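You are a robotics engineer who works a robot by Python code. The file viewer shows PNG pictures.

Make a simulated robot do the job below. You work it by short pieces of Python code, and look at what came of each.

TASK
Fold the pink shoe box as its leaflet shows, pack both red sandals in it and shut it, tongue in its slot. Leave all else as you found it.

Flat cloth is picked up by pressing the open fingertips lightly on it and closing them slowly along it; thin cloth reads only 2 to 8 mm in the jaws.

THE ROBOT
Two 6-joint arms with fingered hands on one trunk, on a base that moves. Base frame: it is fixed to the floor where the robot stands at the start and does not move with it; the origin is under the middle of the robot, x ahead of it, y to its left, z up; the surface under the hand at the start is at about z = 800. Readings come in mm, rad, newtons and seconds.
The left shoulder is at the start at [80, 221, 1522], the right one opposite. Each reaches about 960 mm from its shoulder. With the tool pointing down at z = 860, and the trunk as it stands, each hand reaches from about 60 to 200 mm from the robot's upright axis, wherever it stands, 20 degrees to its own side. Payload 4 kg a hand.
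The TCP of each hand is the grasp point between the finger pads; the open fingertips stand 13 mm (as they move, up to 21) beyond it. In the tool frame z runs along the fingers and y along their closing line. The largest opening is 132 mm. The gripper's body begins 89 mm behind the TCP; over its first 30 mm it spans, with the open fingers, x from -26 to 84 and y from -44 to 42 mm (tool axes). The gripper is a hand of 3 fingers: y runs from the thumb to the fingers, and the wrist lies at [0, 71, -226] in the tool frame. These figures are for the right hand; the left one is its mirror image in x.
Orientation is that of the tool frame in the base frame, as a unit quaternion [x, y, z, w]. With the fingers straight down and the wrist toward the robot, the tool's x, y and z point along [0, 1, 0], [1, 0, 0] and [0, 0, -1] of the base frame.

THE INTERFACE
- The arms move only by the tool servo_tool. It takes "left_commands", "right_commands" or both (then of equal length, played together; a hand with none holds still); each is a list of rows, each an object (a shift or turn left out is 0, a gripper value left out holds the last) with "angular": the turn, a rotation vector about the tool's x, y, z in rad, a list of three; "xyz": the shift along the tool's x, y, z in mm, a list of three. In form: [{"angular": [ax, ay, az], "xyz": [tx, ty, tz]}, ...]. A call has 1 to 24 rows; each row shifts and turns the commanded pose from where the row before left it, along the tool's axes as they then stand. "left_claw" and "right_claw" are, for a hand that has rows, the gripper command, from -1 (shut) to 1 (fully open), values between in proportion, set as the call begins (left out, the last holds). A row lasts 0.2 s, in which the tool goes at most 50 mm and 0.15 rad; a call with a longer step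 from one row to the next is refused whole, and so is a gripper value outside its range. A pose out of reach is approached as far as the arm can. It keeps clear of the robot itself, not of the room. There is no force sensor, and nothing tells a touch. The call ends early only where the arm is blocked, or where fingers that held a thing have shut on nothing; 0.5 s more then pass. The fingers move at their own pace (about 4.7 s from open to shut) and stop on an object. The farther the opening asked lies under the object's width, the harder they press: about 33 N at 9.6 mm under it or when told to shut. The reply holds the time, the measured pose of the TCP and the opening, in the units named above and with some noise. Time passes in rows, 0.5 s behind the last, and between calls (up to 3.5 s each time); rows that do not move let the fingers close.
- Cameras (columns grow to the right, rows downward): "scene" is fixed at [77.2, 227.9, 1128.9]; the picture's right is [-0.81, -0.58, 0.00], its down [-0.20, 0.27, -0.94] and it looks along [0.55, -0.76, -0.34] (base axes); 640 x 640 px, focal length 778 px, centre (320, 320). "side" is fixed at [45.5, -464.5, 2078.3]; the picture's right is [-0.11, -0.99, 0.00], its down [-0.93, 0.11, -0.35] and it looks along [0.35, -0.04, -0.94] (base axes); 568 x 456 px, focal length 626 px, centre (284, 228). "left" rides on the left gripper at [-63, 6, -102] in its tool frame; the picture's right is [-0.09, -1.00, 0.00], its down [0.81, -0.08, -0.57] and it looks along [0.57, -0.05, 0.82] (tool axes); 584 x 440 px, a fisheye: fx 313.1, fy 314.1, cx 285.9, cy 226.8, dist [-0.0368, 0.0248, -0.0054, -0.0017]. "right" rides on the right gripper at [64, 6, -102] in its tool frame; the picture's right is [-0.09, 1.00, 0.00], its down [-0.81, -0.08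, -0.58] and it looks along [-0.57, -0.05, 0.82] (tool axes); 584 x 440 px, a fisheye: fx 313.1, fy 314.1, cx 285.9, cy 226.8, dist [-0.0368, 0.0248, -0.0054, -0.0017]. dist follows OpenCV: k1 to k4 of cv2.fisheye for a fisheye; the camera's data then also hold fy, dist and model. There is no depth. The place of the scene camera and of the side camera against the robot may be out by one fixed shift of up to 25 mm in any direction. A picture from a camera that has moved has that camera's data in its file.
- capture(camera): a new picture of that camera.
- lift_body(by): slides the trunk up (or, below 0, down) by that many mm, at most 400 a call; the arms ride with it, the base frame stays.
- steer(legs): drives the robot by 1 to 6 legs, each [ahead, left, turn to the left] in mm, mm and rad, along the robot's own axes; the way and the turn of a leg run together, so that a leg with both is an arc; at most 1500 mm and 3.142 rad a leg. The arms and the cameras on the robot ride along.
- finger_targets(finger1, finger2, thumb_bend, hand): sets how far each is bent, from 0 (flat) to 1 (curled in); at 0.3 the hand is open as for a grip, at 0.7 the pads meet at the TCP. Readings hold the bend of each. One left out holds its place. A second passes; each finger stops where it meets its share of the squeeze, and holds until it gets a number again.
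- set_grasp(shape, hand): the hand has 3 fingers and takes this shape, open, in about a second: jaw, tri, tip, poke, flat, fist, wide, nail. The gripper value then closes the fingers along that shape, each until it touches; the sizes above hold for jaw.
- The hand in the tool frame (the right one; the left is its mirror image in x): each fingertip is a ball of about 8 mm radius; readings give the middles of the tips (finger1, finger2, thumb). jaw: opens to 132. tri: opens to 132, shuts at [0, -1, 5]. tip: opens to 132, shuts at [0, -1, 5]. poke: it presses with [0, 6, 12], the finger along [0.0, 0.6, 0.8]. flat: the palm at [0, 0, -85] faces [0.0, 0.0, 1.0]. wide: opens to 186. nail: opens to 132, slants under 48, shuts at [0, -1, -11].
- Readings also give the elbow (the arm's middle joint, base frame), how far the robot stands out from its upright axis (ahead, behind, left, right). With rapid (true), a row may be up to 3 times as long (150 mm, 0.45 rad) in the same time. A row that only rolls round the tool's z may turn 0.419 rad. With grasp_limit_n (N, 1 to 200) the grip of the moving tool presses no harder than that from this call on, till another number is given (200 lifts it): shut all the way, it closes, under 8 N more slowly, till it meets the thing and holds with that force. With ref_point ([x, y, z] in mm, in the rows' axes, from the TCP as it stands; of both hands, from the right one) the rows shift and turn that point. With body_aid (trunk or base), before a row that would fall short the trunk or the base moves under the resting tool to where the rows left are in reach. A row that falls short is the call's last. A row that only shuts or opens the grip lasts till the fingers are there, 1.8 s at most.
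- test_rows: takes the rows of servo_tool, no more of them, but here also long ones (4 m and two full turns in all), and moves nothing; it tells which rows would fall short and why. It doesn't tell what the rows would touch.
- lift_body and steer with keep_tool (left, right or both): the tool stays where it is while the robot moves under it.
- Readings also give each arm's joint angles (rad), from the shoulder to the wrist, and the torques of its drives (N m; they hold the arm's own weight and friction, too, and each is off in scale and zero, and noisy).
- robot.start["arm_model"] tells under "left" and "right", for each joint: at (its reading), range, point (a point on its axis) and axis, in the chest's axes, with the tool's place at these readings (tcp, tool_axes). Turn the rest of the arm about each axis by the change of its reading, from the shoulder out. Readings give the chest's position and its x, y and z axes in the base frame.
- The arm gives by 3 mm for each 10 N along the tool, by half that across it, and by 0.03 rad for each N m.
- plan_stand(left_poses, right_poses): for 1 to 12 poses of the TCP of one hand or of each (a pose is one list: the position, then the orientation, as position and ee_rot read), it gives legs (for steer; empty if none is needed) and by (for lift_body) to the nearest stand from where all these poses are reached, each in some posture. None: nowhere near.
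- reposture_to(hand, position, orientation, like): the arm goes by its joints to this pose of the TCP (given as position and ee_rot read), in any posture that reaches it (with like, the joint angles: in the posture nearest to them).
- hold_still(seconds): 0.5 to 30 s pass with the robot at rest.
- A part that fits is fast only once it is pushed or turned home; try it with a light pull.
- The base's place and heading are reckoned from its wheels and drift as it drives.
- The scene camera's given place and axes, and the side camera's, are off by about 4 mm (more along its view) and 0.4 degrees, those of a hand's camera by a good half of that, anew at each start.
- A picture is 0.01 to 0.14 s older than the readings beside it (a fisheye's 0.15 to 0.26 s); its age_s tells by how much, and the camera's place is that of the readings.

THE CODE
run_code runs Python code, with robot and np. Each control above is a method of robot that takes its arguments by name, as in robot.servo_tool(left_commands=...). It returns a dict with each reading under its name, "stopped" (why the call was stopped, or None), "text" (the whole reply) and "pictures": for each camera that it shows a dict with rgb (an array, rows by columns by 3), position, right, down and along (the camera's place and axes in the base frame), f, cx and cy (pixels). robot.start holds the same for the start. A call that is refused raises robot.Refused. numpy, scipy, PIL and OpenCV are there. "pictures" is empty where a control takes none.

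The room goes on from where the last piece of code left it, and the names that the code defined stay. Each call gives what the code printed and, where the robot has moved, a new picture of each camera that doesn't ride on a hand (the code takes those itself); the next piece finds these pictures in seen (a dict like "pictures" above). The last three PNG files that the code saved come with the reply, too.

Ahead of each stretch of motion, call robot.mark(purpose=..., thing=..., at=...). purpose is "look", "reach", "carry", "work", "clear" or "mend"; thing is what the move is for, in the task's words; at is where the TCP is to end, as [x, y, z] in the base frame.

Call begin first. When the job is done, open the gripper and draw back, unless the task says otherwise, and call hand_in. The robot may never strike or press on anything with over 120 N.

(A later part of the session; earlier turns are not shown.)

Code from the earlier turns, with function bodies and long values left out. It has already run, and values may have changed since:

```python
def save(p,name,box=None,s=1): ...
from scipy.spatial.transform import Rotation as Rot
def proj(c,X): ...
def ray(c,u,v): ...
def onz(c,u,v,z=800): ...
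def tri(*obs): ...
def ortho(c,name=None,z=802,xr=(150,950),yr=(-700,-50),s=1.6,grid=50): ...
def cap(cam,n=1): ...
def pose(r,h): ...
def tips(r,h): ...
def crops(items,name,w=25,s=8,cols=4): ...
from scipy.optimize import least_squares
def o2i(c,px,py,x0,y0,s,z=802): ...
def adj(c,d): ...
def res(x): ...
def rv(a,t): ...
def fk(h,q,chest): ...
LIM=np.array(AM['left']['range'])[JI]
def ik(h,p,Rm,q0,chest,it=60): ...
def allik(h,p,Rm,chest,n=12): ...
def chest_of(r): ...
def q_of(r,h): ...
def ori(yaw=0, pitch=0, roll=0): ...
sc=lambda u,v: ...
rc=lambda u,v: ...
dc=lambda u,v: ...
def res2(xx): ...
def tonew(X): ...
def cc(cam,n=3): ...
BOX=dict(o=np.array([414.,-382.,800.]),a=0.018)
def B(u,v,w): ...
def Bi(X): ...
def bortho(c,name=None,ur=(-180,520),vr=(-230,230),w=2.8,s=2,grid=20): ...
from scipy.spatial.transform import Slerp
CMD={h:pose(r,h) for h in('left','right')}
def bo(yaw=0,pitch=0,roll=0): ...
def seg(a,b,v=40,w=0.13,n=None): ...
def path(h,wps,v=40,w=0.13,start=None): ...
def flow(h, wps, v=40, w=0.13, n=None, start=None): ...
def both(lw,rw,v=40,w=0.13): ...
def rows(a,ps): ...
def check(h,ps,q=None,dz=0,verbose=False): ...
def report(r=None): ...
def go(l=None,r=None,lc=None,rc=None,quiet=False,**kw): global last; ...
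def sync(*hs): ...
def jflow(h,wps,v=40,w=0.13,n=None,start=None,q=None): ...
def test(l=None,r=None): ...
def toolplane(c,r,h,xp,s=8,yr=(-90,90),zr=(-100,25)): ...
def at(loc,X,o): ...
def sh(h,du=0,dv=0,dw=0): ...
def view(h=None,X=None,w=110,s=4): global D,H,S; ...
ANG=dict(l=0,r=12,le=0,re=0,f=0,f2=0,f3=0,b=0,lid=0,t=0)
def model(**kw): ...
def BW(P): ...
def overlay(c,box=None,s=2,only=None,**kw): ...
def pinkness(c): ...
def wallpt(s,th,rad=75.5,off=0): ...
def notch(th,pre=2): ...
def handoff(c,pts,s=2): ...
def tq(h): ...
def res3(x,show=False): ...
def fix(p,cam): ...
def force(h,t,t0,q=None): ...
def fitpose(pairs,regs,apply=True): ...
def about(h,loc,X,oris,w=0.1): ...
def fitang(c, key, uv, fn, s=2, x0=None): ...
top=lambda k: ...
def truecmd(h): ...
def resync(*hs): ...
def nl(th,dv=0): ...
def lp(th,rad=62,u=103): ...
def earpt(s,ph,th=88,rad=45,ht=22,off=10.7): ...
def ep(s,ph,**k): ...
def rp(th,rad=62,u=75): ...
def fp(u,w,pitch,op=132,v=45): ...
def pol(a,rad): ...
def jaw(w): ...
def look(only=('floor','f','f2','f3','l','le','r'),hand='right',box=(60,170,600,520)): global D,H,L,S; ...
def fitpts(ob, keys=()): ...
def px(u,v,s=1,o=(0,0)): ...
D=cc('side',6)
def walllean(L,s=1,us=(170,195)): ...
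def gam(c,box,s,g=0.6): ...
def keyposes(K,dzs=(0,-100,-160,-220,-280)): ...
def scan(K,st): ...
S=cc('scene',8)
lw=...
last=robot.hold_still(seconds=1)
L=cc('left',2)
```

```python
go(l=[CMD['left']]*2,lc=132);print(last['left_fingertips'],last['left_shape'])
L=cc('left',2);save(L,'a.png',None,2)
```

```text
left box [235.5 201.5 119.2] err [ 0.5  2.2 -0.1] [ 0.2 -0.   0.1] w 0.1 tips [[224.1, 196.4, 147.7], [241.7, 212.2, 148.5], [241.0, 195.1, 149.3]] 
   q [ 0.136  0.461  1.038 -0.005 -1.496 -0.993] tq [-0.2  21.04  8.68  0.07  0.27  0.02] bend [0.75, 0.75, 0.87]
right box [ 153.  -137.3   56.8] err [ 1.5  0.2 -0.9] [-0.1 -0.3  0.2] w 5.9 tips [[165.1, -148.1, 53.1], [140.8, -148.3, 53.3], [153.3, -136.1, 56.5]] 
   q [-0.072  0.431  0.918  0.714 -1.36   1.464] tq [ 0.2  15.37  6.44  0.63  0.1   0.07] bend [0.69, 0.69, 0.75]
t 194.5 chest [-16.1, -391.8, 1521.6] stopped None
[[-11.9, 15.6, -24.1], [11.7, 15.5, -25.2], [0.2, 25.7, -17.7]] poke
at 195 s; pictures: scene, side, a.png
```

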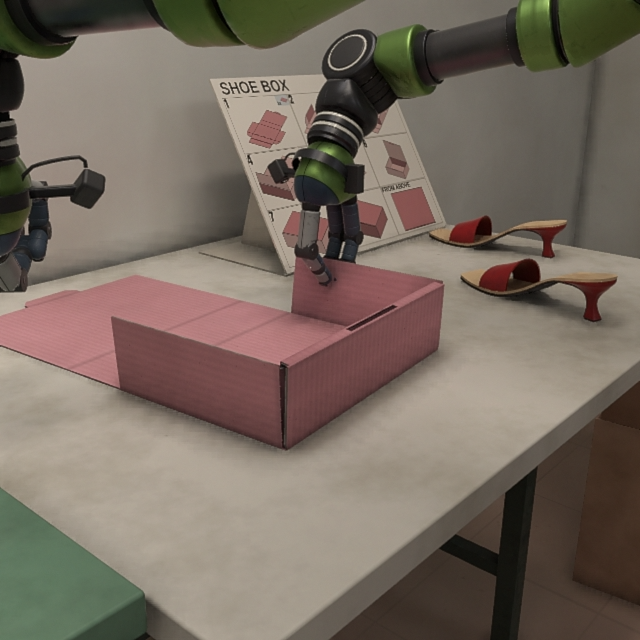

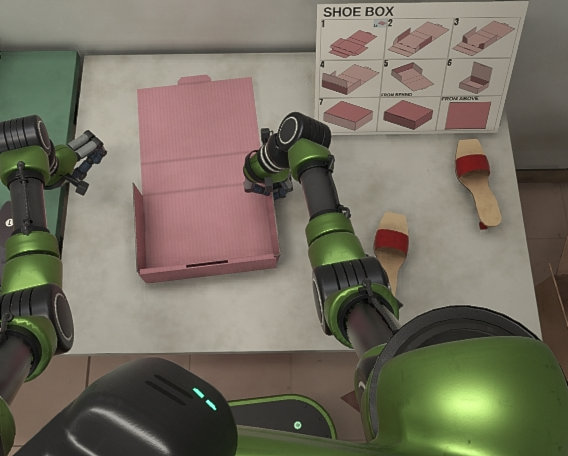

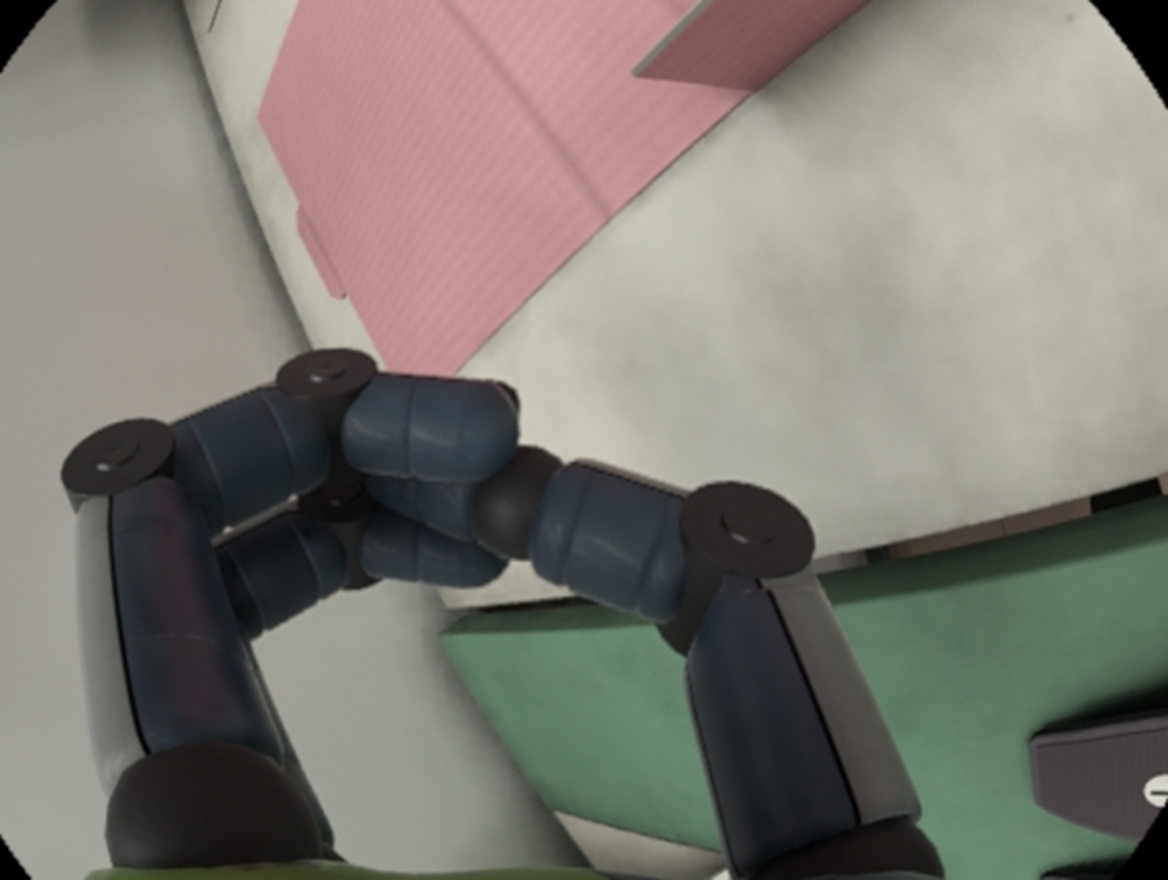

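```python
robot.mark(purpose='mend',thing='left hand shape, for the lid of the pink shoe box',at=CMD['left'][0].tolist())
last=robot.set_grasp(shape='jaw',hand='left');print(last['left_fingertips'],last['left_bend'])
if last['left_fingertips'][2][1]<-30:
    last=robot.set_grasp(shape='poke',hand='left');print(last['left_fingertips'],last['left_bend'])
L=cc('left',2);save(L,'a.png',None,2)
```

```text
[[-12.1, 73.9, 6.0], [11.7, 76.4, 5.8], [1.1, -74.7, 4.9]] [0.3, 0.27, 0.02]
[[-12.2, 13.8, -20.7], [11.8, 15.5, -21.0], [1.4, 25.0, -14.2]] [0.74, 0.74, 0.79]
at 197 s; pictures: scene, side, a.png
```

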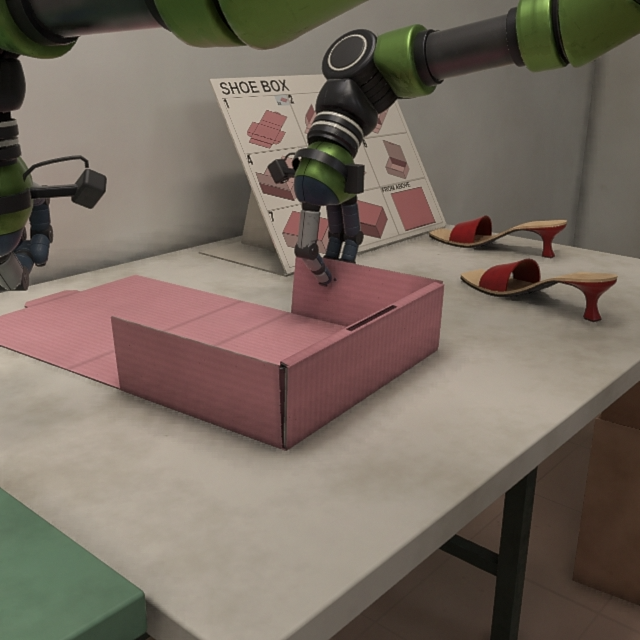

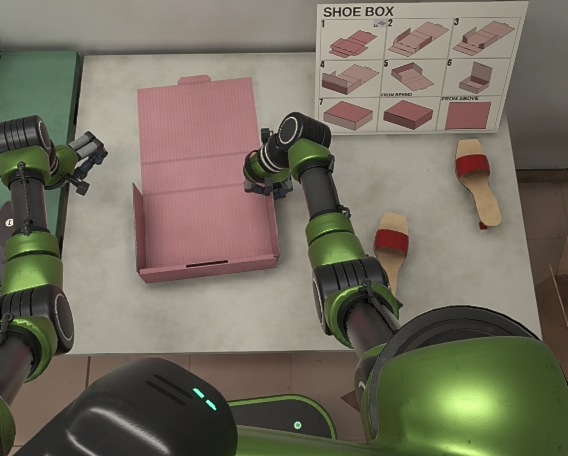

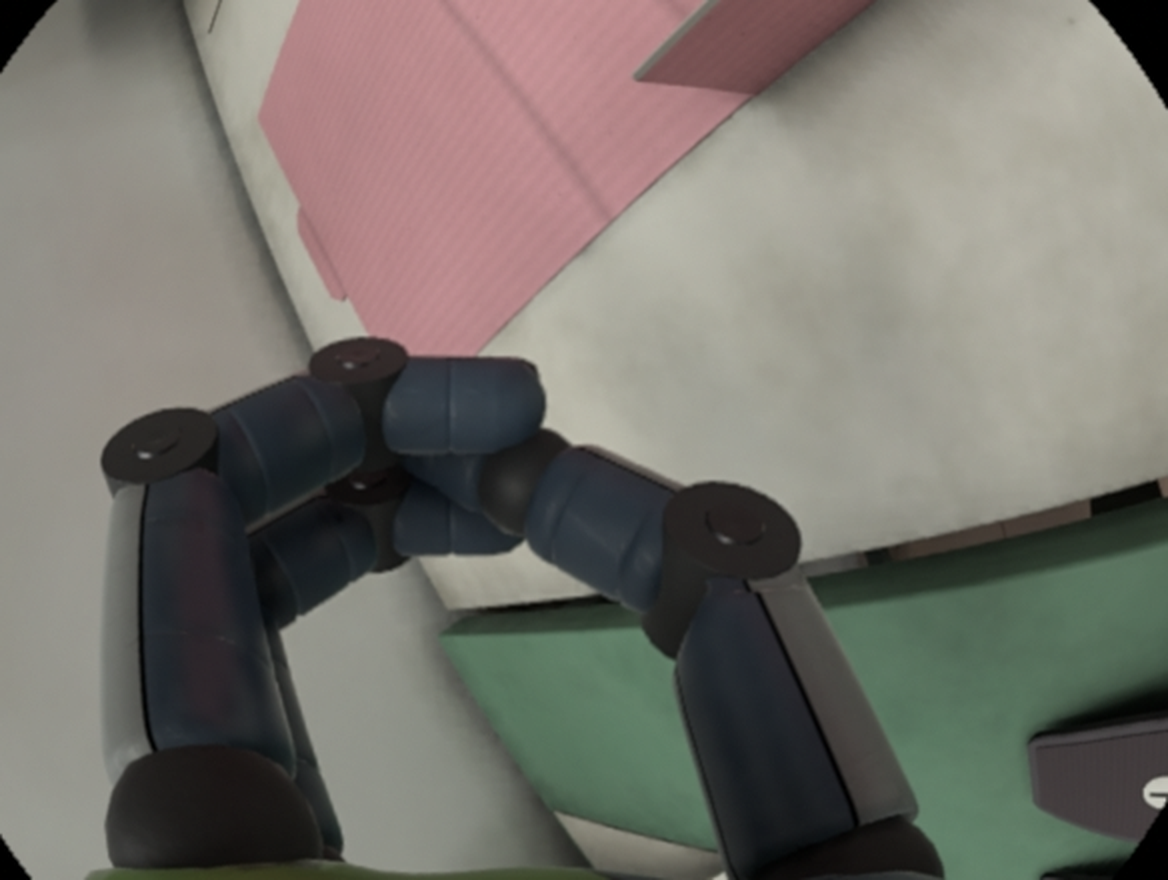

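```python
print(onz(D,78,52,830),onz(L,220,317,830),onz(D,78,52,800),onz(L,220,317,800),onz(S,143,590,830),onz(S,143,590,800),onz(D,52,318,830))
def handpts(h,p,o,op=132):
    s=1 if h=='right' else -1;y=op/2+8
    P={'f1':((12*s,y,5),8),'f2':((-12*s,y,5),8),'th':((0,-y,5),8),'cam':((66*s,6,-104),22),'body':((0,5,-118),47),'wrist':((0,71,-226),58)}
    return {k:(Bi(p+o.apply(c)).round(0),r) for k,(c,r) in P.items()}
FU=np.array([12,74,5.])  # left hand's finger2: upper one when rolled
for yaw,pi,ro,w in((-140,15,55,32),(-140,20,60,32),(-135,25,62,30),(-150,20,60,32)):
    ps=at(FU,B(325-55,118,w),bo(yaw,pi,ro));print(yaw,pi,ro,ps[1].apply([0,0,1]).round(2),{k:(v[0].tolist(),v[0][2]-v[1]) for k,v in handpts('left',*ps).items()})
    scan([('under','left',ps)],[(0,-90),(0,-120),(0,-150)])
K=[(f'{u},{w}','left',at(FU,B(u-55,115,w),bo(y,p,r))) for u,w,y,p,r in((300,90,-160,15,55),(215,140,-178,10,40),(145,120,-180,10,15),(125,95,-180,10,0),(200,70,-180,10,0))]
K+=[('R rim pin','right',fp(4-55,88,-38,60,v=-80)),('R tongue','right',fp(30-55,102,-38,60,v=-10)),('R tongue','right',fp(5-55,102,-38,60,v=-10))]
scan(K,[(0,-90),(0,-120),(0,-150)])
```

```text
[1000.912  -97.904  830.   ] [980.235 -95.651 830.   ] [1023.919  -88.752  800.   ] [1052.789  -83.873  800.   ] [361.195 -20.388 830.   ] [390.716 -44.603 800.   ] [364.165 -45.795 830.   ]
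-140 15 55 [ 0.65 -0.52 -0.55] {'f1': ([265.0, 132.0, 13.0], 5.0), 'f2': ([270.0, 118.0, 32.0], 24.0), 'th': ([377.0, 217.0, 61.0], 53.0), 'cam': ([234.0, 263.0, 48.0], 26.0), 'body': ([240.0, 233.0, 109.0], 62.0), 'wrist': ([122.0, 250.0, 151.0], 93.0)}
under           | [ 0.86  2.18 -0.12  1.89]  | [ 1.02  1.09 -0.11  2.99]  | [ 1.15  0.56 -0.18 -2.76] 
-140 20 60 [ 0.69 -0.55 -0.47] {'f1': ([268.0, 132.0, 12.0], 4.0), 'f2': ([270.0, 118.0, 32.0], 24.0), 'th': ([375.0, 214.0, 73.0], 65.0), 'cam': ([237.0, 264.0, 43.0], 21.0), 'body': ([234.0, 235.0, 104.0], 57.0), 'wrist': ([112.0, 255.0, 132.0], 74.0)}
under           | [ 0.79  2.64 -0.29  1.43]  | [ 0.97  2.31 -0.19  1.76]  | [ 1.11  1.7  -0.14  2.38] 
-135 25 62 [ 0.77 -0.47 -0.43] {'f1': ([268.0, 132.0, 11.0], 3.0), 'f2': ([270.0, 118.0, 30.0], 22.0), 'th': ([364.0, 220.0, 83.0], 75.0), 'cam': ([225.0, 261.0, 43.0], 21.0), 'body': ([219.0, 229.0, 102.0], 55.0), 'wrist': ([94.0, 239.0, 120.0], 62.0)}
under           |    -                       |    -                       |    -                      
-150 20 60 [ 0.59 -0.66 -0.47] {'f1': ([270.0, 132.0, 12.0], 4.0), 'f2': ([270.0, 118.0, 32.0], 24.0), 'th': ([391.0, 195.0, 73.0], 65.0), 'cam': ([263.0, 268.0, 43.0], 21.0), 'body': ([255.0, 239.0, 104.0], 57.0), 'wrist': ([138.0, 280.0, 132.0], 74.0)}
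under           | [ 0.54  2.32 -0.49  1.67]  | [ 0.79  2.03 -0.4   1.99]  | [ 0.96  1.73 -0.36  2.31] 
300,90          | [ 0.97  1.35 -0.51  2.64]  | [ 1.1   1.18 -0.54  2.83]  | [ 1.21  1.04 -0.59  2.99] 
215,140         |    -                       |    -                       |    -                      
145,120         |    -                       |    -                       |    -                      
125,95          | [ 1.79 -0.18 -1.01 -2.92]  | [ 1.86 -0.17 -1.09 -2.94]  | [ 1.92 -0.16 -1.18 -2.95] 
200,70          | [ 1.47 -0.17 -0.88 -2.93]  | [ 1.55 -0.16 -0.96 -2.95]  | [ 1.62 -0.15 -1.04 -2.96] 
R rim pin       | [ 2.09  0.02 -1.78  0.66]  | [ 2.17  0.02 -1.87  0.67]  | [ 2.25  0.02 -1.96  0.67] 
R tongue        | [ 1.98  0.03 -1.85  0.79]  | [ 2.05  0.03 -1.94  0.79]  |    -                      
R tongue        | [ 2.02  0.03 -1.84  0.85]  | [ 2.1   0.03 -1.93  0.85]  |    -
at 197 s; pictures: none, as the robot has not moved
```

```python
last=robot.finger_targets(finger1=1.0,finger2=1.0,thumb_bend=0.5,hand='left');print(last['left_fingertips'],last['left_bend'])
last=robot.hold_still(seconds=0.5);print(last['left_fingertips'],last['left_bend'])
L=cc('left',2);save(L,'a.png',None,2)
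```

```text
[[-12.8, -8.0, -17.5], [12.1, -7.0, -16.3], [0.0, 2.7, -8.5]] [0.83, 0.83, 0.96]
[[-11.7, -15.9, -17.2], [12.9, -13.5, -16.9], [-0.3, -4.0, -8.0]] [0.85, 0.85, 0.65]
at 199 s; pictures: scene, side, a.png
```

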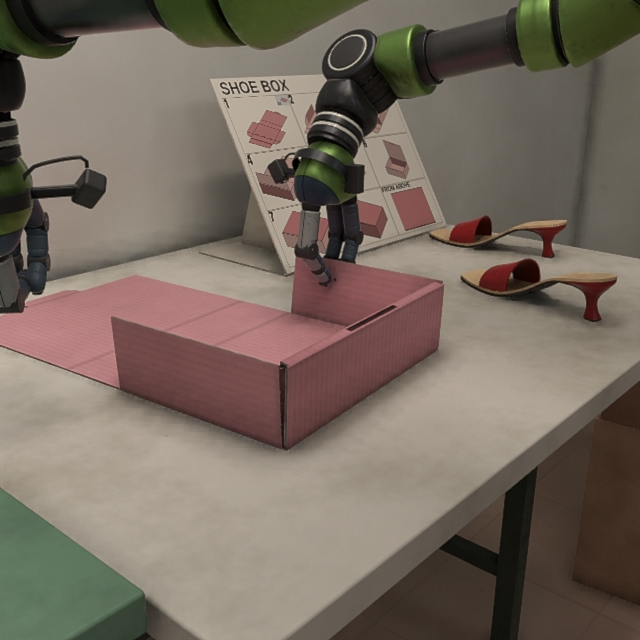

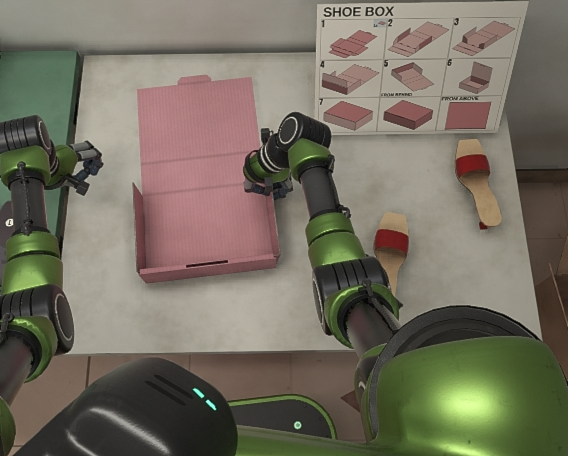

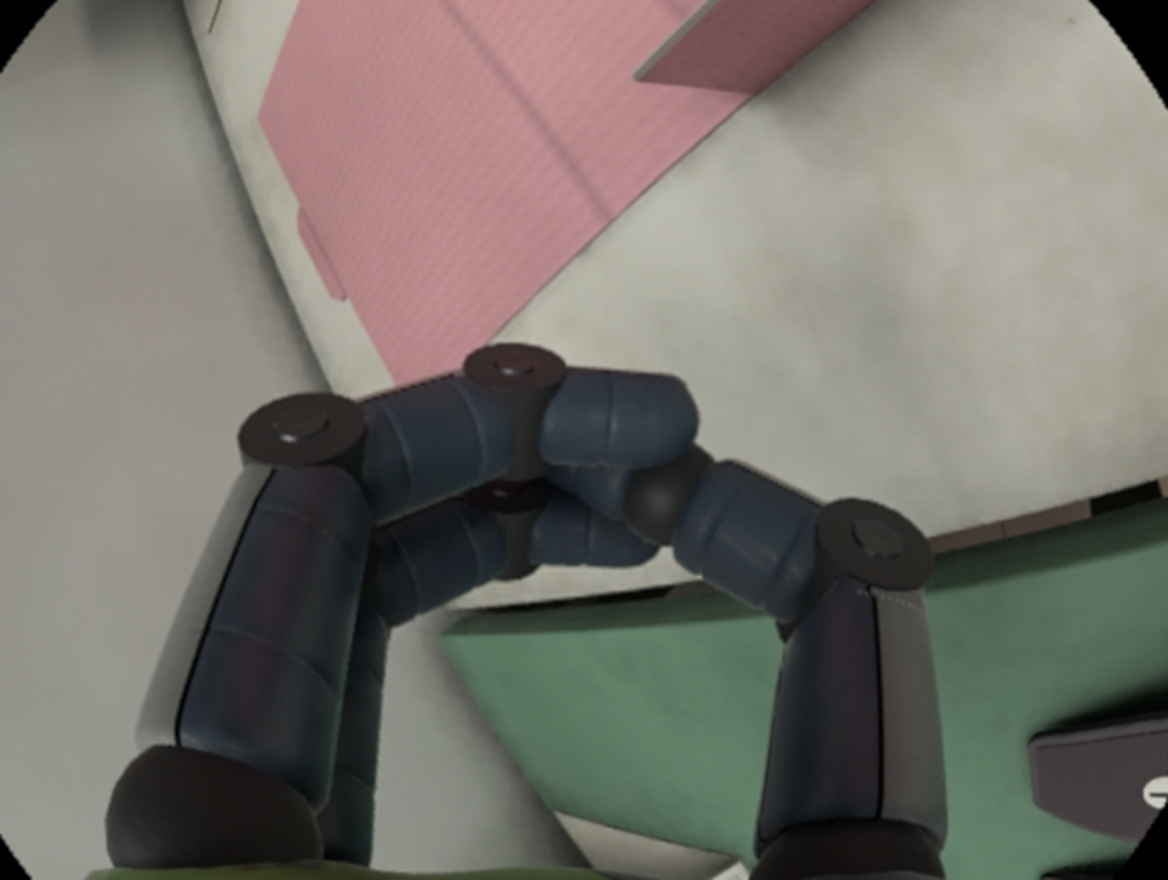

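```python
last=robot.hold_still(seconds=2);print(last['left_fingertips'],last['left_bend'])
L=cc('left',2);save(L,'a.png',None,2)
```

```text
[[-11.3, -18.3, -18.8], [11.4, -18.1, -18.2], [-0.3, -7.9, -9.6]] [0.87, 0.87, 0.61]
at 201 s; pictures: scene, side, a.png
```

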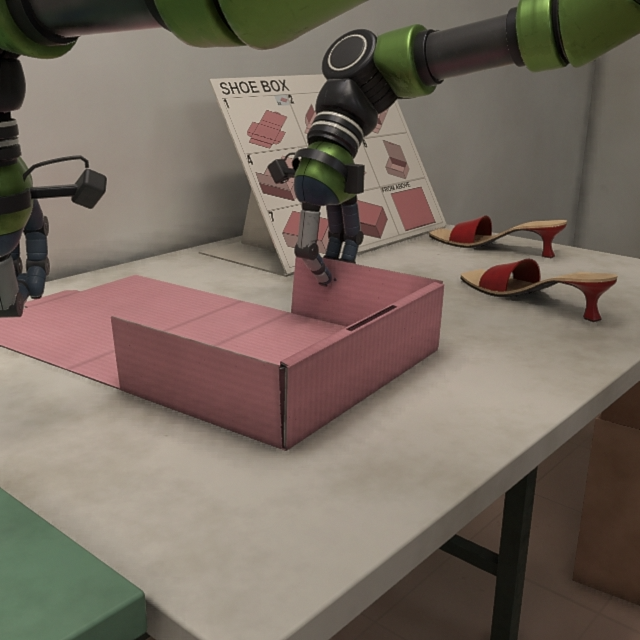

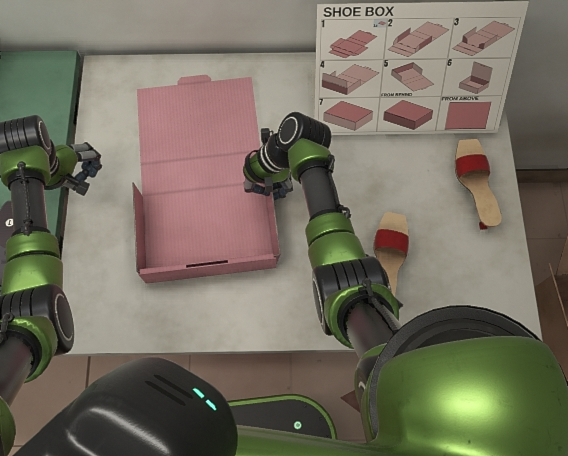

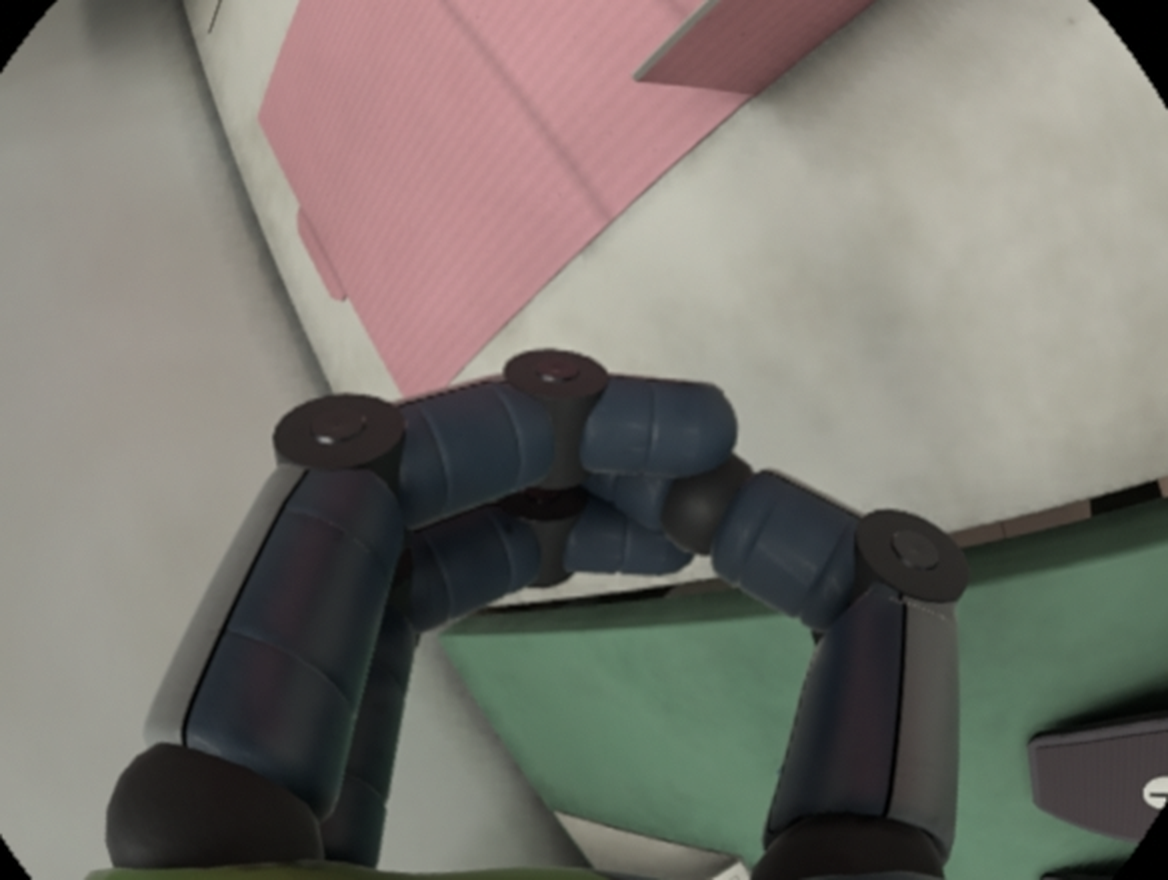

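```python
H=cc('right',1);p,o=pose(last,'right')
def bp(uv,x):
    d=o.inv().apply(ray(H,uv[0]/1.6-.5,uv[1]/1.6-.5));c=o.inv().apply(H['position']-p);return (c+d*(x-c[0])/d[0]).round(0)
print([bp(a,x) for a,x in(((812,373),22),((715,283),21),((147,470),10),((255,395),0))])
print([bp(a,x) for a,x in(((745,360),22),((625,277),21),((203,447),10),((335,383),0))])
print([bp(a,x) for a,x in(((775,665),12),((245,720),0))])
```

```text
[array([ 22.,  57., -52.]), array([ 21.,  53., -19.]), array([ 10., -58., -51.]), array([  0., -49., -17.])]
[array([ 22.,  46., -47.]), array([ 21.,  35., -15.]), array([ 10., -47., -45.]), array([  0., -29., -14.])]
[array([ 12.,  35., -90.]), array([  0., -30., -90.])]
at 201 s; pictures: none, as the robot has not moved
```

```python
def spheres(h,op):
    s=1 if h=='right' else -1;I=lambda a:np.interp(op,[0,21,69,132],a)
    out=[]
    for x,sg,k2 in((0,-1,[20,29,49,69]),(12,1,[26,35,53,70]),(-12,1,[26,35,53,70])):
        P=np.array([[op/2+8,4.8],[I(k2),I([-13,-15,-19,-20])],[I([39,46,57,62]),I([-45,-47,-52,-54])],[30,-93]]);R=[8,10,11,12]
        for t in(0,.5,1,1.33,1.67,2,2.33,2.67):
            out.append([x,sg*np.interp(t,range(4),P[:,0]),np.interp(t,range(4),P[:,1]),np.interp(t,range(4),R)])
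    out+=[[68*s,6,-108,20],[0,0,-125,47],[0,40,-175,42],[0,71,-226,58]]
    return np.array(out,float)
def rectd(P,Q):
    o=Q[0];a=Q[1]-o;b=Q[-1]-o;la,lb=np.linalg.norm(a),np.linalg.norm(b);b=b/lb;a=a-(a@b)*b;la=np.linalg.norm(a);a=a/la;d=P-o
    return np.linalg.norm(d-np.clip(d@a,0,la)[:,None]*a-np.clip(d@b,0,lb)[:,None]*b,axis=1)-1.4
def lidpt(b,lam,d,n=0):
    b,a=np.radians(b),np.radians(b+lam)
    return np.array([201+77.5*np.cos(b)+d*np.cos(a)+n*np.sin(a),1.4+77.5*np.sin(b)+d*np.sin(a)-n*np.cos(a)])
def clear(h,p,Rm,sp,Mo,keys):
    W=p+sp[:,:3]@Rm.T;P=Bi(W)
    out={k:rectd(P,Mo[k])-sp[:,3] for k in keys};out['table']=P[:,2]-sp[:,3]
    out['green']=np.hypot(np.maximum(0,(-20-(W[:,0]-361)*.125)-W[:,1]),np.maximum(0,W[:,2]-835))-sp[:,3]
    return out
def optpath(h,frames,op,ch,Q0,keys=('b','lid','l'),skip=2,wsm=1.):
    sp=spheres(h,op);N=len(frames);Ms=[model(**f[0]) for f in frames]
    def one(k,q):
        p,Rm,_,_=fk(h,q,ch);c=clear(h,p,Rm,sp,Ms[k],keys);r=[Bi(p+Rm@sp[0,:3])-frames[k][1]]
        for kk,d in c.items():
            m=np.full(len(sp),8.)
            if kk in('lid','b'): m[:5]=[-1,0,1,3,6]
            r.append(np.minimum(0,d-m)*.7)
        r.append(100*np.minimum(0,q-LIM[:,0]-[.1,.1,.55,.1,.08,.08]));r.append(100*np.minimum(0,LIM[:,1]-.1-q));r.append([60*max(0,q[4]+.6)])
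        return np.concatenate(r)
    def f(x):
        Q=x.reshape(N,6);return np.concatenate([one(k,Q[k]) for k in range(N)]+[wsm*4*np.diff(Q,axis=0).ravel(),wsm*8*np.diff(Q,2,axis=0).ravel()])
    def jac(x):
        Q=x.reshape(N,6);Js=[]
        for k in range(N):
            r0=one(k,Q[k]);Js.append(np.array([(one(k,Q[k]+1e-5*e)-r0)/1e-5 for e in np.eye(6)]).T)
        return np.vstack([block_diag(*Js),wsm*4*np.kron(np.diff(np.eye(N),axis=0),np.eye(6)),wsm*8*np.kron(np.diff(np.eye(N),2,axis=0),np.eye(6))])
    so=least_squares(f,np.ravel(Q0),jac,max_nfev=80);Q=so.x.reshape(N,6)
    for k in range(N):
        p,Rm,_,_=fk(h,Q[k],ch);c=clear(h,p,Rm,sp,Ms[k],keys)
        print(frames[k][0],Q[k].round(2),'err',np.abs(one(k,Q[k])).max().round(1),'z',Rm[:,2].round(2),'y',Rm[:,1].round(2),{kk:int(d[5*(kk in('lid','b')):].min()) for kk,d in c.items()})
    return Q
from scipy.linalg import block_diag
BOX0=dict(BOX);BOX['o']=BOX0['o']+[-45,0,0]
ch=chest_of(last);ch=(ch[0]+[0,0,-110],ch[1])
st=[(16,4),(28,9),(42,15),(58,19),(74,21),(90,21),(105,21),(118,21)]
frames=[(dict(b=b,lid=l),np.insert(lidpt(b,l,40,9.4),1,116)) for b,l in st]
for op in(70,110):
    Q0=[];q=q_of(last,'left')
    for (b,l),f_ in zip(st,frames):
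        t=(b+l-20)/120;ps=at(spheres('left',op)[0,:3],B(*f_[1]),Rot.from_euler('y',-75*t,degrees=True)*bo(-60-25*t,-65));q,e=ik('left',ps[0],ps[1],q,ch);Q0.append(q)
    Qo=optpath('left',frames,op,ch,Q0);globals()['Q%d'%op]=Qo
BOX.update(BOX0)
```

```text
{'b': 16, 'lid': 4} [ 0.22  0.49  0.68  1.16 -0.86 -2.5 ] err 0.1 z [ 0.31 -0.95 -0.05] y [-0.59 -0.24  0.77] {'b': 36, 'lid': 27, 'l': 26, 'table': 7, 'green': 35}
{'b': 28, 'lid': 9} [ 0.24  0.42  0.82  1.19 -0.92 -2.56] err 0.2 z [ 0.26 -0.96 -0.03] y [-0.68 -0.21  0.7 ] {'b': 38, 'lid': 27, 'l': 31, 'table': 23, 'green': 47}
{'b': 42, 'lid': 15} [ 0.26  0.35  0.99  1.22 -0.98 -2.62] err 0.1 z [ 0.21 -0.98 -0.01] y [-0.77 -0.17  0.61] {'b': 39, 'lid': 27, 'l': 44, 'table': 39, 'green': 61}
{'b': 58, 'lid': 19} [ 0.28  0.25  1.16  1.24 -1.04 -2.68] err 0.0 z [ 0.17 -0.99 -0.02] y [-0.84 -0.15  0.52] {'b': 40, 'lid': 27, 'l': 53, 'table': 53, 'green': 74}
{'b': 74, 'lid': 21} [ 0.3   0.16  1.32  1.25 -1.07 -2.74] err 0.0 z [ 0.14 -0.99 -0.05] y [-0.89 -0.15  0.44] {'b': 41, 'lid': 27, 'l': 37, 'table': 62, 'green': 84}
{'b': 90, 'lid': 21} [ 0.32  0.05  1.47  1.25 -1.07 -2.8 ] err 0.0 z [ 0.14 -0.99 -0.09] y [-0.92 -0.17  0.36] {'b': 43, 'lid': 28, 'l': 31, 'table': 64, 'green': 90}
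{'b': 105, 'lid': 21} [ 0.33 -0.05  1.58  1.22 -1.05 -2.86] err 0.0 z [ 0.16 -0.97 -0.16] y [-0.93 -0.2   0.3 ] {'b': 45, 'lid': 21, 'l': 27, 'table': 62, 'green': 94}
{'b': 118, 'lid': 21} [ 0.34 -0.14  1.68  1.18 -1.01 -2.92] err 0.1 z [ 0.19 -0.95 -0.24] y [-0.94 -0.25  0.24] {'b': 48, 'lid': 7, 'l': 19, 'table': 57, 'green': 98}
{'b': 16, 'lid': 4} [-0.11  0.35  1.29 -0.12 -1.21 -0.9 ] err 6.1 z [ 0.63 -0.51 -0.59] y [ 0.1  -0.7   0.71] {'b': 27, 'lid': 23, 'l': 33, 'table': 17, 'green': 157}
{'b': 28, 'lid': 9} [-0.05  0.37  1.35  0.04 -1.33 -1.15] err 6.1 z [ 0.5  -0.64 -0.59] y [ 0.01 -0.67  0.74] {'b': 42, 'lid': 25, 'l': 53, 'table': 44, 'green': 156}
{'b': 42, 'lid': 15} [ 0.03  0.4   1.39  0.21 -1.47 -1.46] err 5.8 z [ 0.29 -0.78 -0.56] y [-0.13 -0.61  0.78] {'b': 56, 'lid': 21, 'l': 70, 'table': 73, 'green': 160}
{'b': 58, 'lid': 19} [ 0.12  0.46  1.31  0.44 -1.59 -1.9 ] err 2.2 z [-0.03 -0.88 -0.47] y [-0.35 -0.43  0.83] {'b': 63, 'lid': 18, 'l': 61, 'table': 95, 'green': 164}
{'b': 74, 'lid': 21} [ 0.19  0.42  1.34  0.63 -1.63 -2.22] err 0.0 z [-0.21 -0.91 -0.37] y [-0.56 -0.2   0.81] {'b': 61, 'lid': 11, 'l': 45, 'table': 108, 'green': 156}
{'b': 90, 'lid': 21} [ 0.25  0.31  1.43  0.8  -1.61 -2.48] err 0.0 z [-0.27 -0.91 -0.32] y [-0.72 -0.03  0.69] {'b': 57, 'lid': 9, 'l': 38, 'table': 111, 'green': 130}
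{'b': 105, 'lid': 21} [ 0.31  0.18  1.53  0.94 -1.52 -2.71] err 0.0 z [-0.25 -0.91 -0.32] y [-0.86  0.05  0.51] {'b': 54, 'lid': 9, 'l': 33, 'table': 106, 'green': 107}
{'b': 118, 'lid': 21} [ 0.35  0.03  1.62  1.05 -1.4  -2.92] err 0.2 z [-0.15 -0.93 -0.34] y [-0.94  0.03  0.33] {'b': 53, 'lid': 7, 'l': 23, 'table': 84, 'green': 93}
at 201 s; pictures: none, as the robot has not moved
```

```python
robot.mark(purpose='reach',thing='lid of the pink shoe box',at=CMD['left'][0].tolist())
last=robot.set_grasp(shape='jaw',hand='left');print(last['left_fingertips'])
last=robot.lift_body(by=-110,keep_tool='both');report();resync('left','right')
look(only=('floor','f','l','r'))
```

```text
[[-11.8, 66.8, 7.9], [11.3, 68.0, 7.8], [-0.2, -69.9, 8.6]]
left box [235.6 199.6 119.7] err [0.6 0.3 0.4] [ 0.2 -0.   0.1] w 131.3 tips [[264.7, 146.1, 162.8], [284.0, 160.8, 162.7], [200.0, 241.6, 68.3]] 
   q [ 0.134  0.452  1.374 -0.005 -1.822 -0.993] tq [ 0.33 22.68  8.37  0.18  0.51 -0.04] bend [0.3, 0.3, 0.3]
right box [ 152.4 -137.3   58.8] err [0.9 0.2 1.1] [-0.1 -0.3  0.2] w 5.8 tips [[164.5, -148.1, 55.1], [140.2, -148.3, 55.3], [152.4, -135.1, 57.7]] 
   q [-0.073  0.374  1.332  0.696 -1.632  1.696] tq [ 0.08 15.05  7.12  0.65  0.27  0.03] bend [0.69, 0.69, 0.75]
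t 204.0 chest [-15.8, -393.8, 1411.9] stopped None
left cmd-mine [-0.1  0.8  0.1] meas-cmd [ 0.7 -0.5  0.3]
right cmd-mine [ 0.1 -0.3 -0.1] meas-cmd [0.8 0.6 1.1]
at 204 s; pictures: scene, side, a.png, b.png
```

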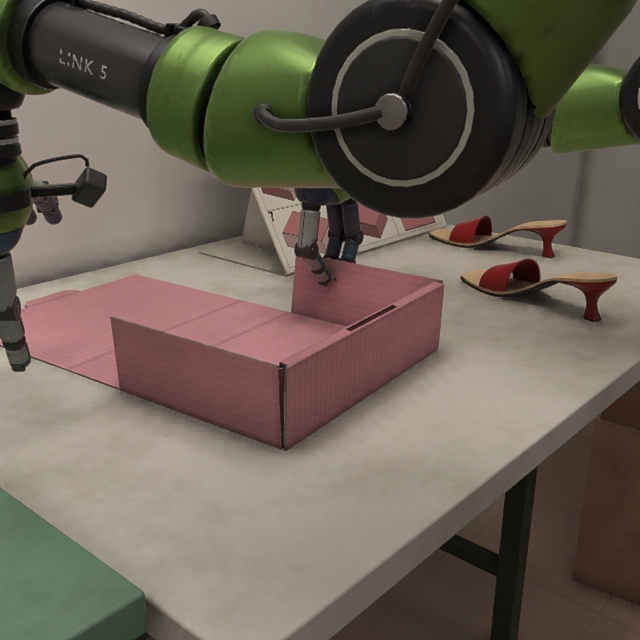

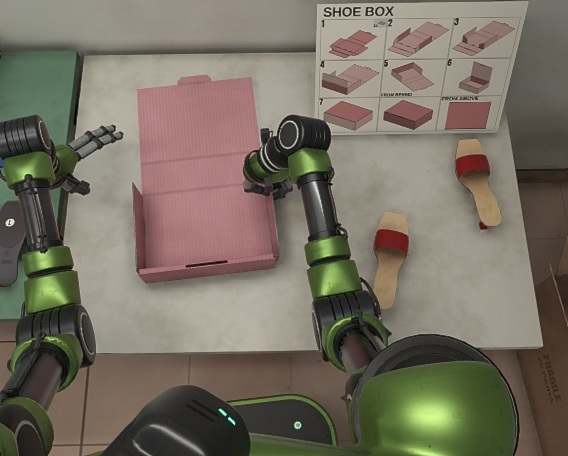

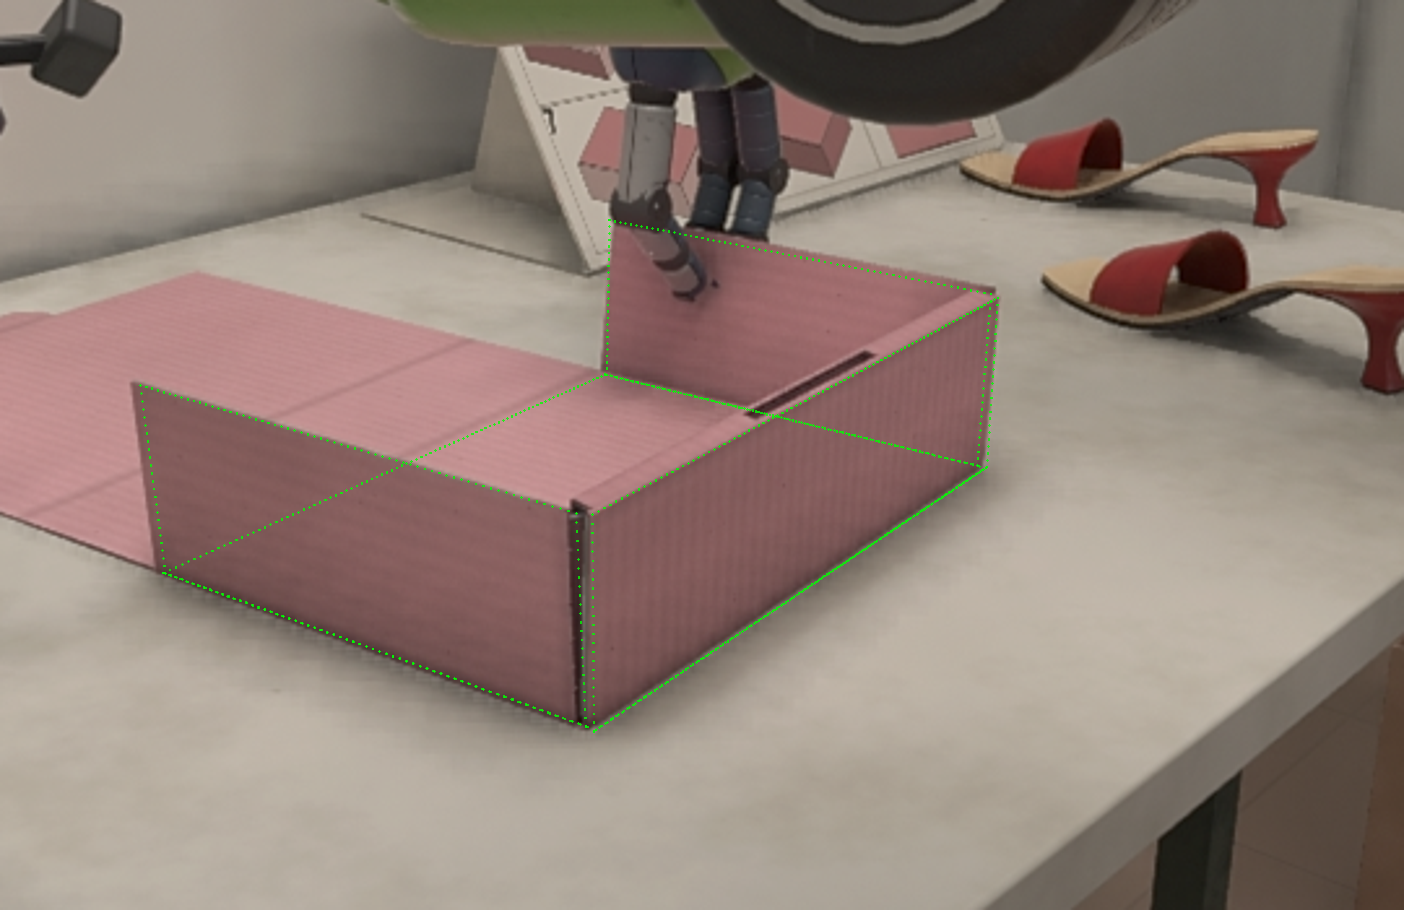

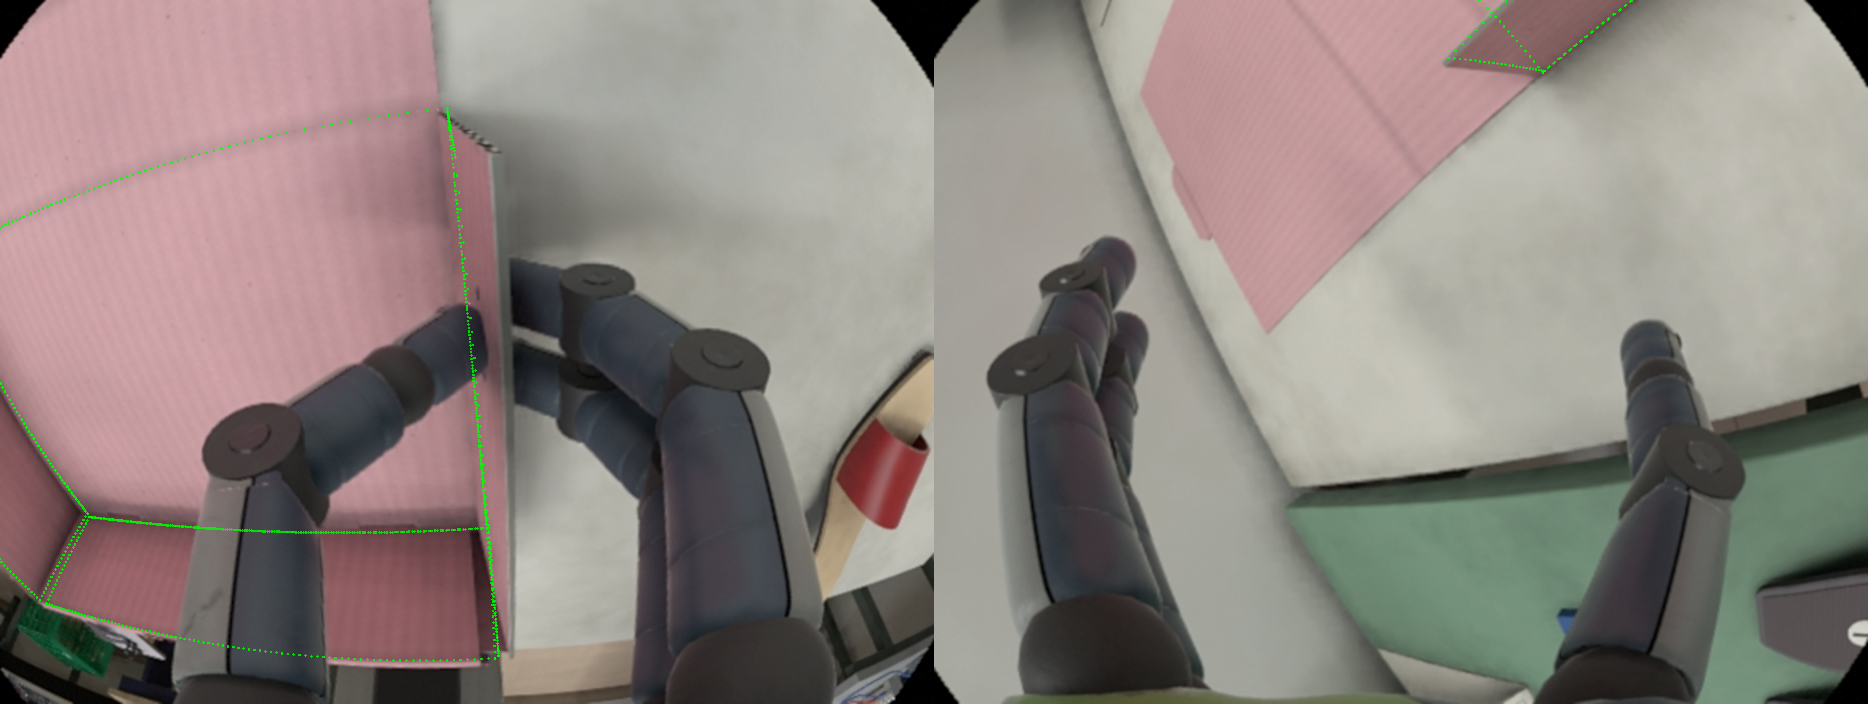

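```python
print(onz(D,8,158,830))
R_flat=CMD['right']
BOX['o']=BOX0['o']+[-44,0.5,0]
ch=chest_of(last)
st=[(21,5),(32,10),(44,15),(58,19),(74,21),(90,21),(105,21),(118,21)]
frames=[(dict(b=b,lid=l),np.insert(lidpt(b,l,40,9.4),1,116)) for b,l in st]
Qo=optpath('left',frames,90,ch,(Q70+Q110)/2,wsm=.4)
T90=spheres('left',90)[0,:3]
BOX1=dict(BOX);BOX.update(BOX0)
def tilt(deg,du,dw=0):
    Rt=Rot.from_rotvec(-np.radians(deg)*(B(0,1,0)-B(0,0,0)));e=BOX0['o']
    return (e+Rt.apply(R_flat[0]-e)+[du,0,dw],Rt*R_flat[1])
rw=[tilt(18*t,-45*t,2*min(1,3*t)) for t in np.linspace(0,1,11)[1:]];check('right',rw)
BOX.update(BOX1)
```

```text
[737.034  56.135 830.   ]
{'b': 21, 'lid': 5} [ 0.25  0.49  0.58  1.43 -0.91 -2.59] err 0.2 z [ 0.36 -0.92  0.16] y [-0.59 -0.1   0.8 ] {'b': 28, 'lid': 23, 'l': 28, 'table': 7, 'green': 7}
{'b': 32, 'lid': 10} [ 0.28  0.5   0.61  1.41 -1.03 -2.68] err 0.3 z [ 0.24 -0.96  0.17] y [-0.68 -0.04  0.74] {'b': 32, 'lid': 25, 'l': 42, 'table': 22, 'green': 21}
{'b': 44, 'lid': 15} [ 0.3   0.47  0.72  1.4  -1.14 -2.76] err 0.1 z [ 0.11 -0.98  0.15] y [-0.76  0.01  0.65] {'b': 35, 'lid': 26, 'l': 54, 'table': 35, 'green': 37}
{'b': 58, 'lid': 19} [ 0.32  0.39  0.88  1.39 -1.22 -2.82] err 0.0 z [ 0.03 -0.99  0.12] y [-0.83  0.05  0.55] {'b': 37, 'lid': 26, 'l': 54, 'table': 46, 'green': 51}
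{'b': 74, 'lid': 21} [ 0.34  0.29  1.07  1.38 -1.27 -2.86] err 0.0 z [-0.03 -1.    0.08] y [-0.88  0.06  0.47] {'b': 38, 'lid': 27, 'l': 36, 'table': 55, 'green': 62}
{'b': 90, 'lid': 21} [ 0.36  0.18  1.26  1.35 -1.29 -2.89] err 0.0 z [-0.03 -1.    0.02] y [-0.92  0.04  0.4 ] {'b': 40, 'lid': 27, 'l': 29, 'table': 58, 'green': 71}
{'b': 105, 'lid': 21} [ 0.38  0.06  1.42  1.31 -1.26 -2.91] err 0.0 z [ 0.   -1.   -0.06] y [-0.94 -0.02  0.35] {'b': 42, 'lid': 27, 'l': 26, 'table': 57, 'green': 77}
{'b': 118, 'lid': 21} [ 0.39 -0.06  1.57  1.26 -1.19 -2.92] err 0.0 z [ 0.07 -0.99 -0.13] y [-0.94 -0.11  0.32] {'b': 45, 'lid': 7, 'l': 17, 'table': 53, 'green': 81}
right 10 bad [] 
  min [-0.09  0.02  1.38  0.67 -1.63  1.65] max [-0.07  0.35  1.89  0.7  -1.55  1.7 ] end [-0.09  0.02  1.89  0.67 -1.55  1.65] step [0.   0.04 0.07 0.   0.02 0.01]
at 204 s; pictures: none, as the robot has not moved
```

```python
oA=bo(-65,-68,0);oZ=Rot.from_matrix(fk('left',Qo[-1]*.5+Q110[-1]*.5,ch)[1])
slr=Slerp([0,1],Rot.concatenate([oA,oZ]))
def raisepose(b,l,v=116,d=40): return at(T90,B(*np.insert(lidpt(b,l,d,9.4),1,v)),slr(np.clip((b+l-26)/(139-26),0,1)))
def showclear(h,ps,op,keys,**a):
    c=clear(h,ps[0],ps[1].as_matrix(),spheres(h,op),model(**a),keys);return {k:(int(d.min()),int(d.argmin())) for k,d in c.items()},c
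for b,l in st:
    s_,c=showclear('left',raisepose(b,l),90,('b','lid','l'),b=b,lid=l);print(b,s_,c['lid'][:5].round(0),c['lid'][5:].min().round(0))
pre=raisepose(21,5,v=168);pre=(pre[0]+[-18,0,4],pre[1])
lw=flow('left',[pre],n=10);q=check('left',lw);check('left',[raisepose(b,l) for b,l in st],q,verbose=True)
if test(lw,rw):
    robot.mark(purpose='work',thing='pink shoe box, tipped so that its lid can be lifted',at=rw[-1][0].tolist())
    go(lw,rw,lc=90)
    look(only=())
```

```text
21 {'b': (21, 3), 'lid': (-10, 2), 'l': (42, 24), 'table': (30, 0), 'green': (97, 25)} [ -0.  -6. -10.  -0.  11.] 21.0
32 {'b': (25, 2), 'lid': (-9, 2), 'l': (51, 24), 'table': (54, 0), 'green': (109, 25)} [ -0.  -6. -10.   1.  12.] 22.0
44 {'b': (29, 2), 'lid': (-8, 2), 'l': (60, 24), 'table': (76, 0), 'green': (119, 25)} [-0. -5. -8.  1. 12.] 23.0
58 {'b': (31, 1), 'lid': (-5, 2), 'l': (52, 3), 'table': (95, 0), 'green': (127, 25)} [-0. -3. -6.  2. 13.] 23.0
74 {'b': (31, 0), 'lid': (-2, 2), 'l': (39, 2), 'table': (108, 0), 'green': (129, 25)} [-0. -2. -3.  4. 14.] 24.0
90 {'b': (31, 0), 'lid': (0, 1), 'l': (35, 2), 'table': (104, 24), 'green': (122, 24)} [-0. -0.  0.  7. 16.] 26.0
105 {'b': (31, 0), 'lid': (0, 0), 'l': (30, 2), 'table': (86, 24), 'green': (105, 24)} [-0.  1.  3.  9. 19.] 15.0
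118 {'b': (31, 1), 'lid': (0, 0), 'l': (19, 2), 'table': (66, 24), 'green': (90, 24)} [ 0.  2.  5. 11. 20.] 6.0
left 10 bad [] 
  min [ 0.15  0.45  1.    0.04 -1.77 -1.4 ] max [ 0.23  0.51  1.33  0.48 -1.41 -1.02] end [ 0.23  0.51  1.    0.48 -1.41 -1.4 ] step [0.01 0.02 0.06 0.05 0.04 0.06]
left 8 bad [] 
  min [ 0.13 -0.    0.92  0.47 -1.33 -2.93] max [ 0.37  0.55  1.6   1.16 -1.26 -1.33] end [ 0.37 -0.    1.57  1.16 -1.29 -2.93] step [0.04 0.1  0.2  0.13 0.03 0.27]
[[ 0.13  0.55  0.92  0.47 -1.33 -1.33]
 [ 0.14  0.45  1.12  0.51 -1.33 -1.49]
 [ 0.17  0.36  1.29  0.57 -1.31 -1.68]
 [ 0.2   0.26  1.43  0.67 -1.29 -1.9 ]
 [ 0.25  0.17  1.54  0.79 -1.26 -2.16]
 [ 0.29  0.09  1.59  0.92 -1.26 -2.42]
 [ 0.34  0.03  1.6   1.05 -1.27 -2.68]
 [ 0.37 -0.    1.57  1.16 -1.29 -2.93]]
every row is in reach
left box [301.5 153.9  93.3] err [-0.5 -0.3  0.1] [ 0.3 -0.1  0.3] w 89.9 tips [[301.5, 126.3, 139.7], [323.2, 135.7, 139.9], [294.0, 169.1, 42.1]] 
   q [ 0.227  0.499  1.018  0.478 -1.414 -1.401] tq [ 0.14 23.2   8.8   0.87  0.52  0.1 ] bend [0.43, 0.43, 0.43]
right box [ 125.3 -137.5  102.7] err [-0.   0.8 -1. ] [-0.4 -0.3  0.1] w 5.9 tips [[137.9, -148.4, 102.9], [115.2, -147.9, 95.9], [125.6, -135.3, 101.6]] 
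   q [-0.098  0.01   1.908  0.667 -1.543  1.646] tq [-0.02  8.4   7.91  0.42  0.64 -0.05] bend [0.69, 0.69, 0.75]
t 206.5 chest [-15.2, -391.4, 1412.4] stopped None
at 206 s; pictures: scene, side, a.png, b.png
```

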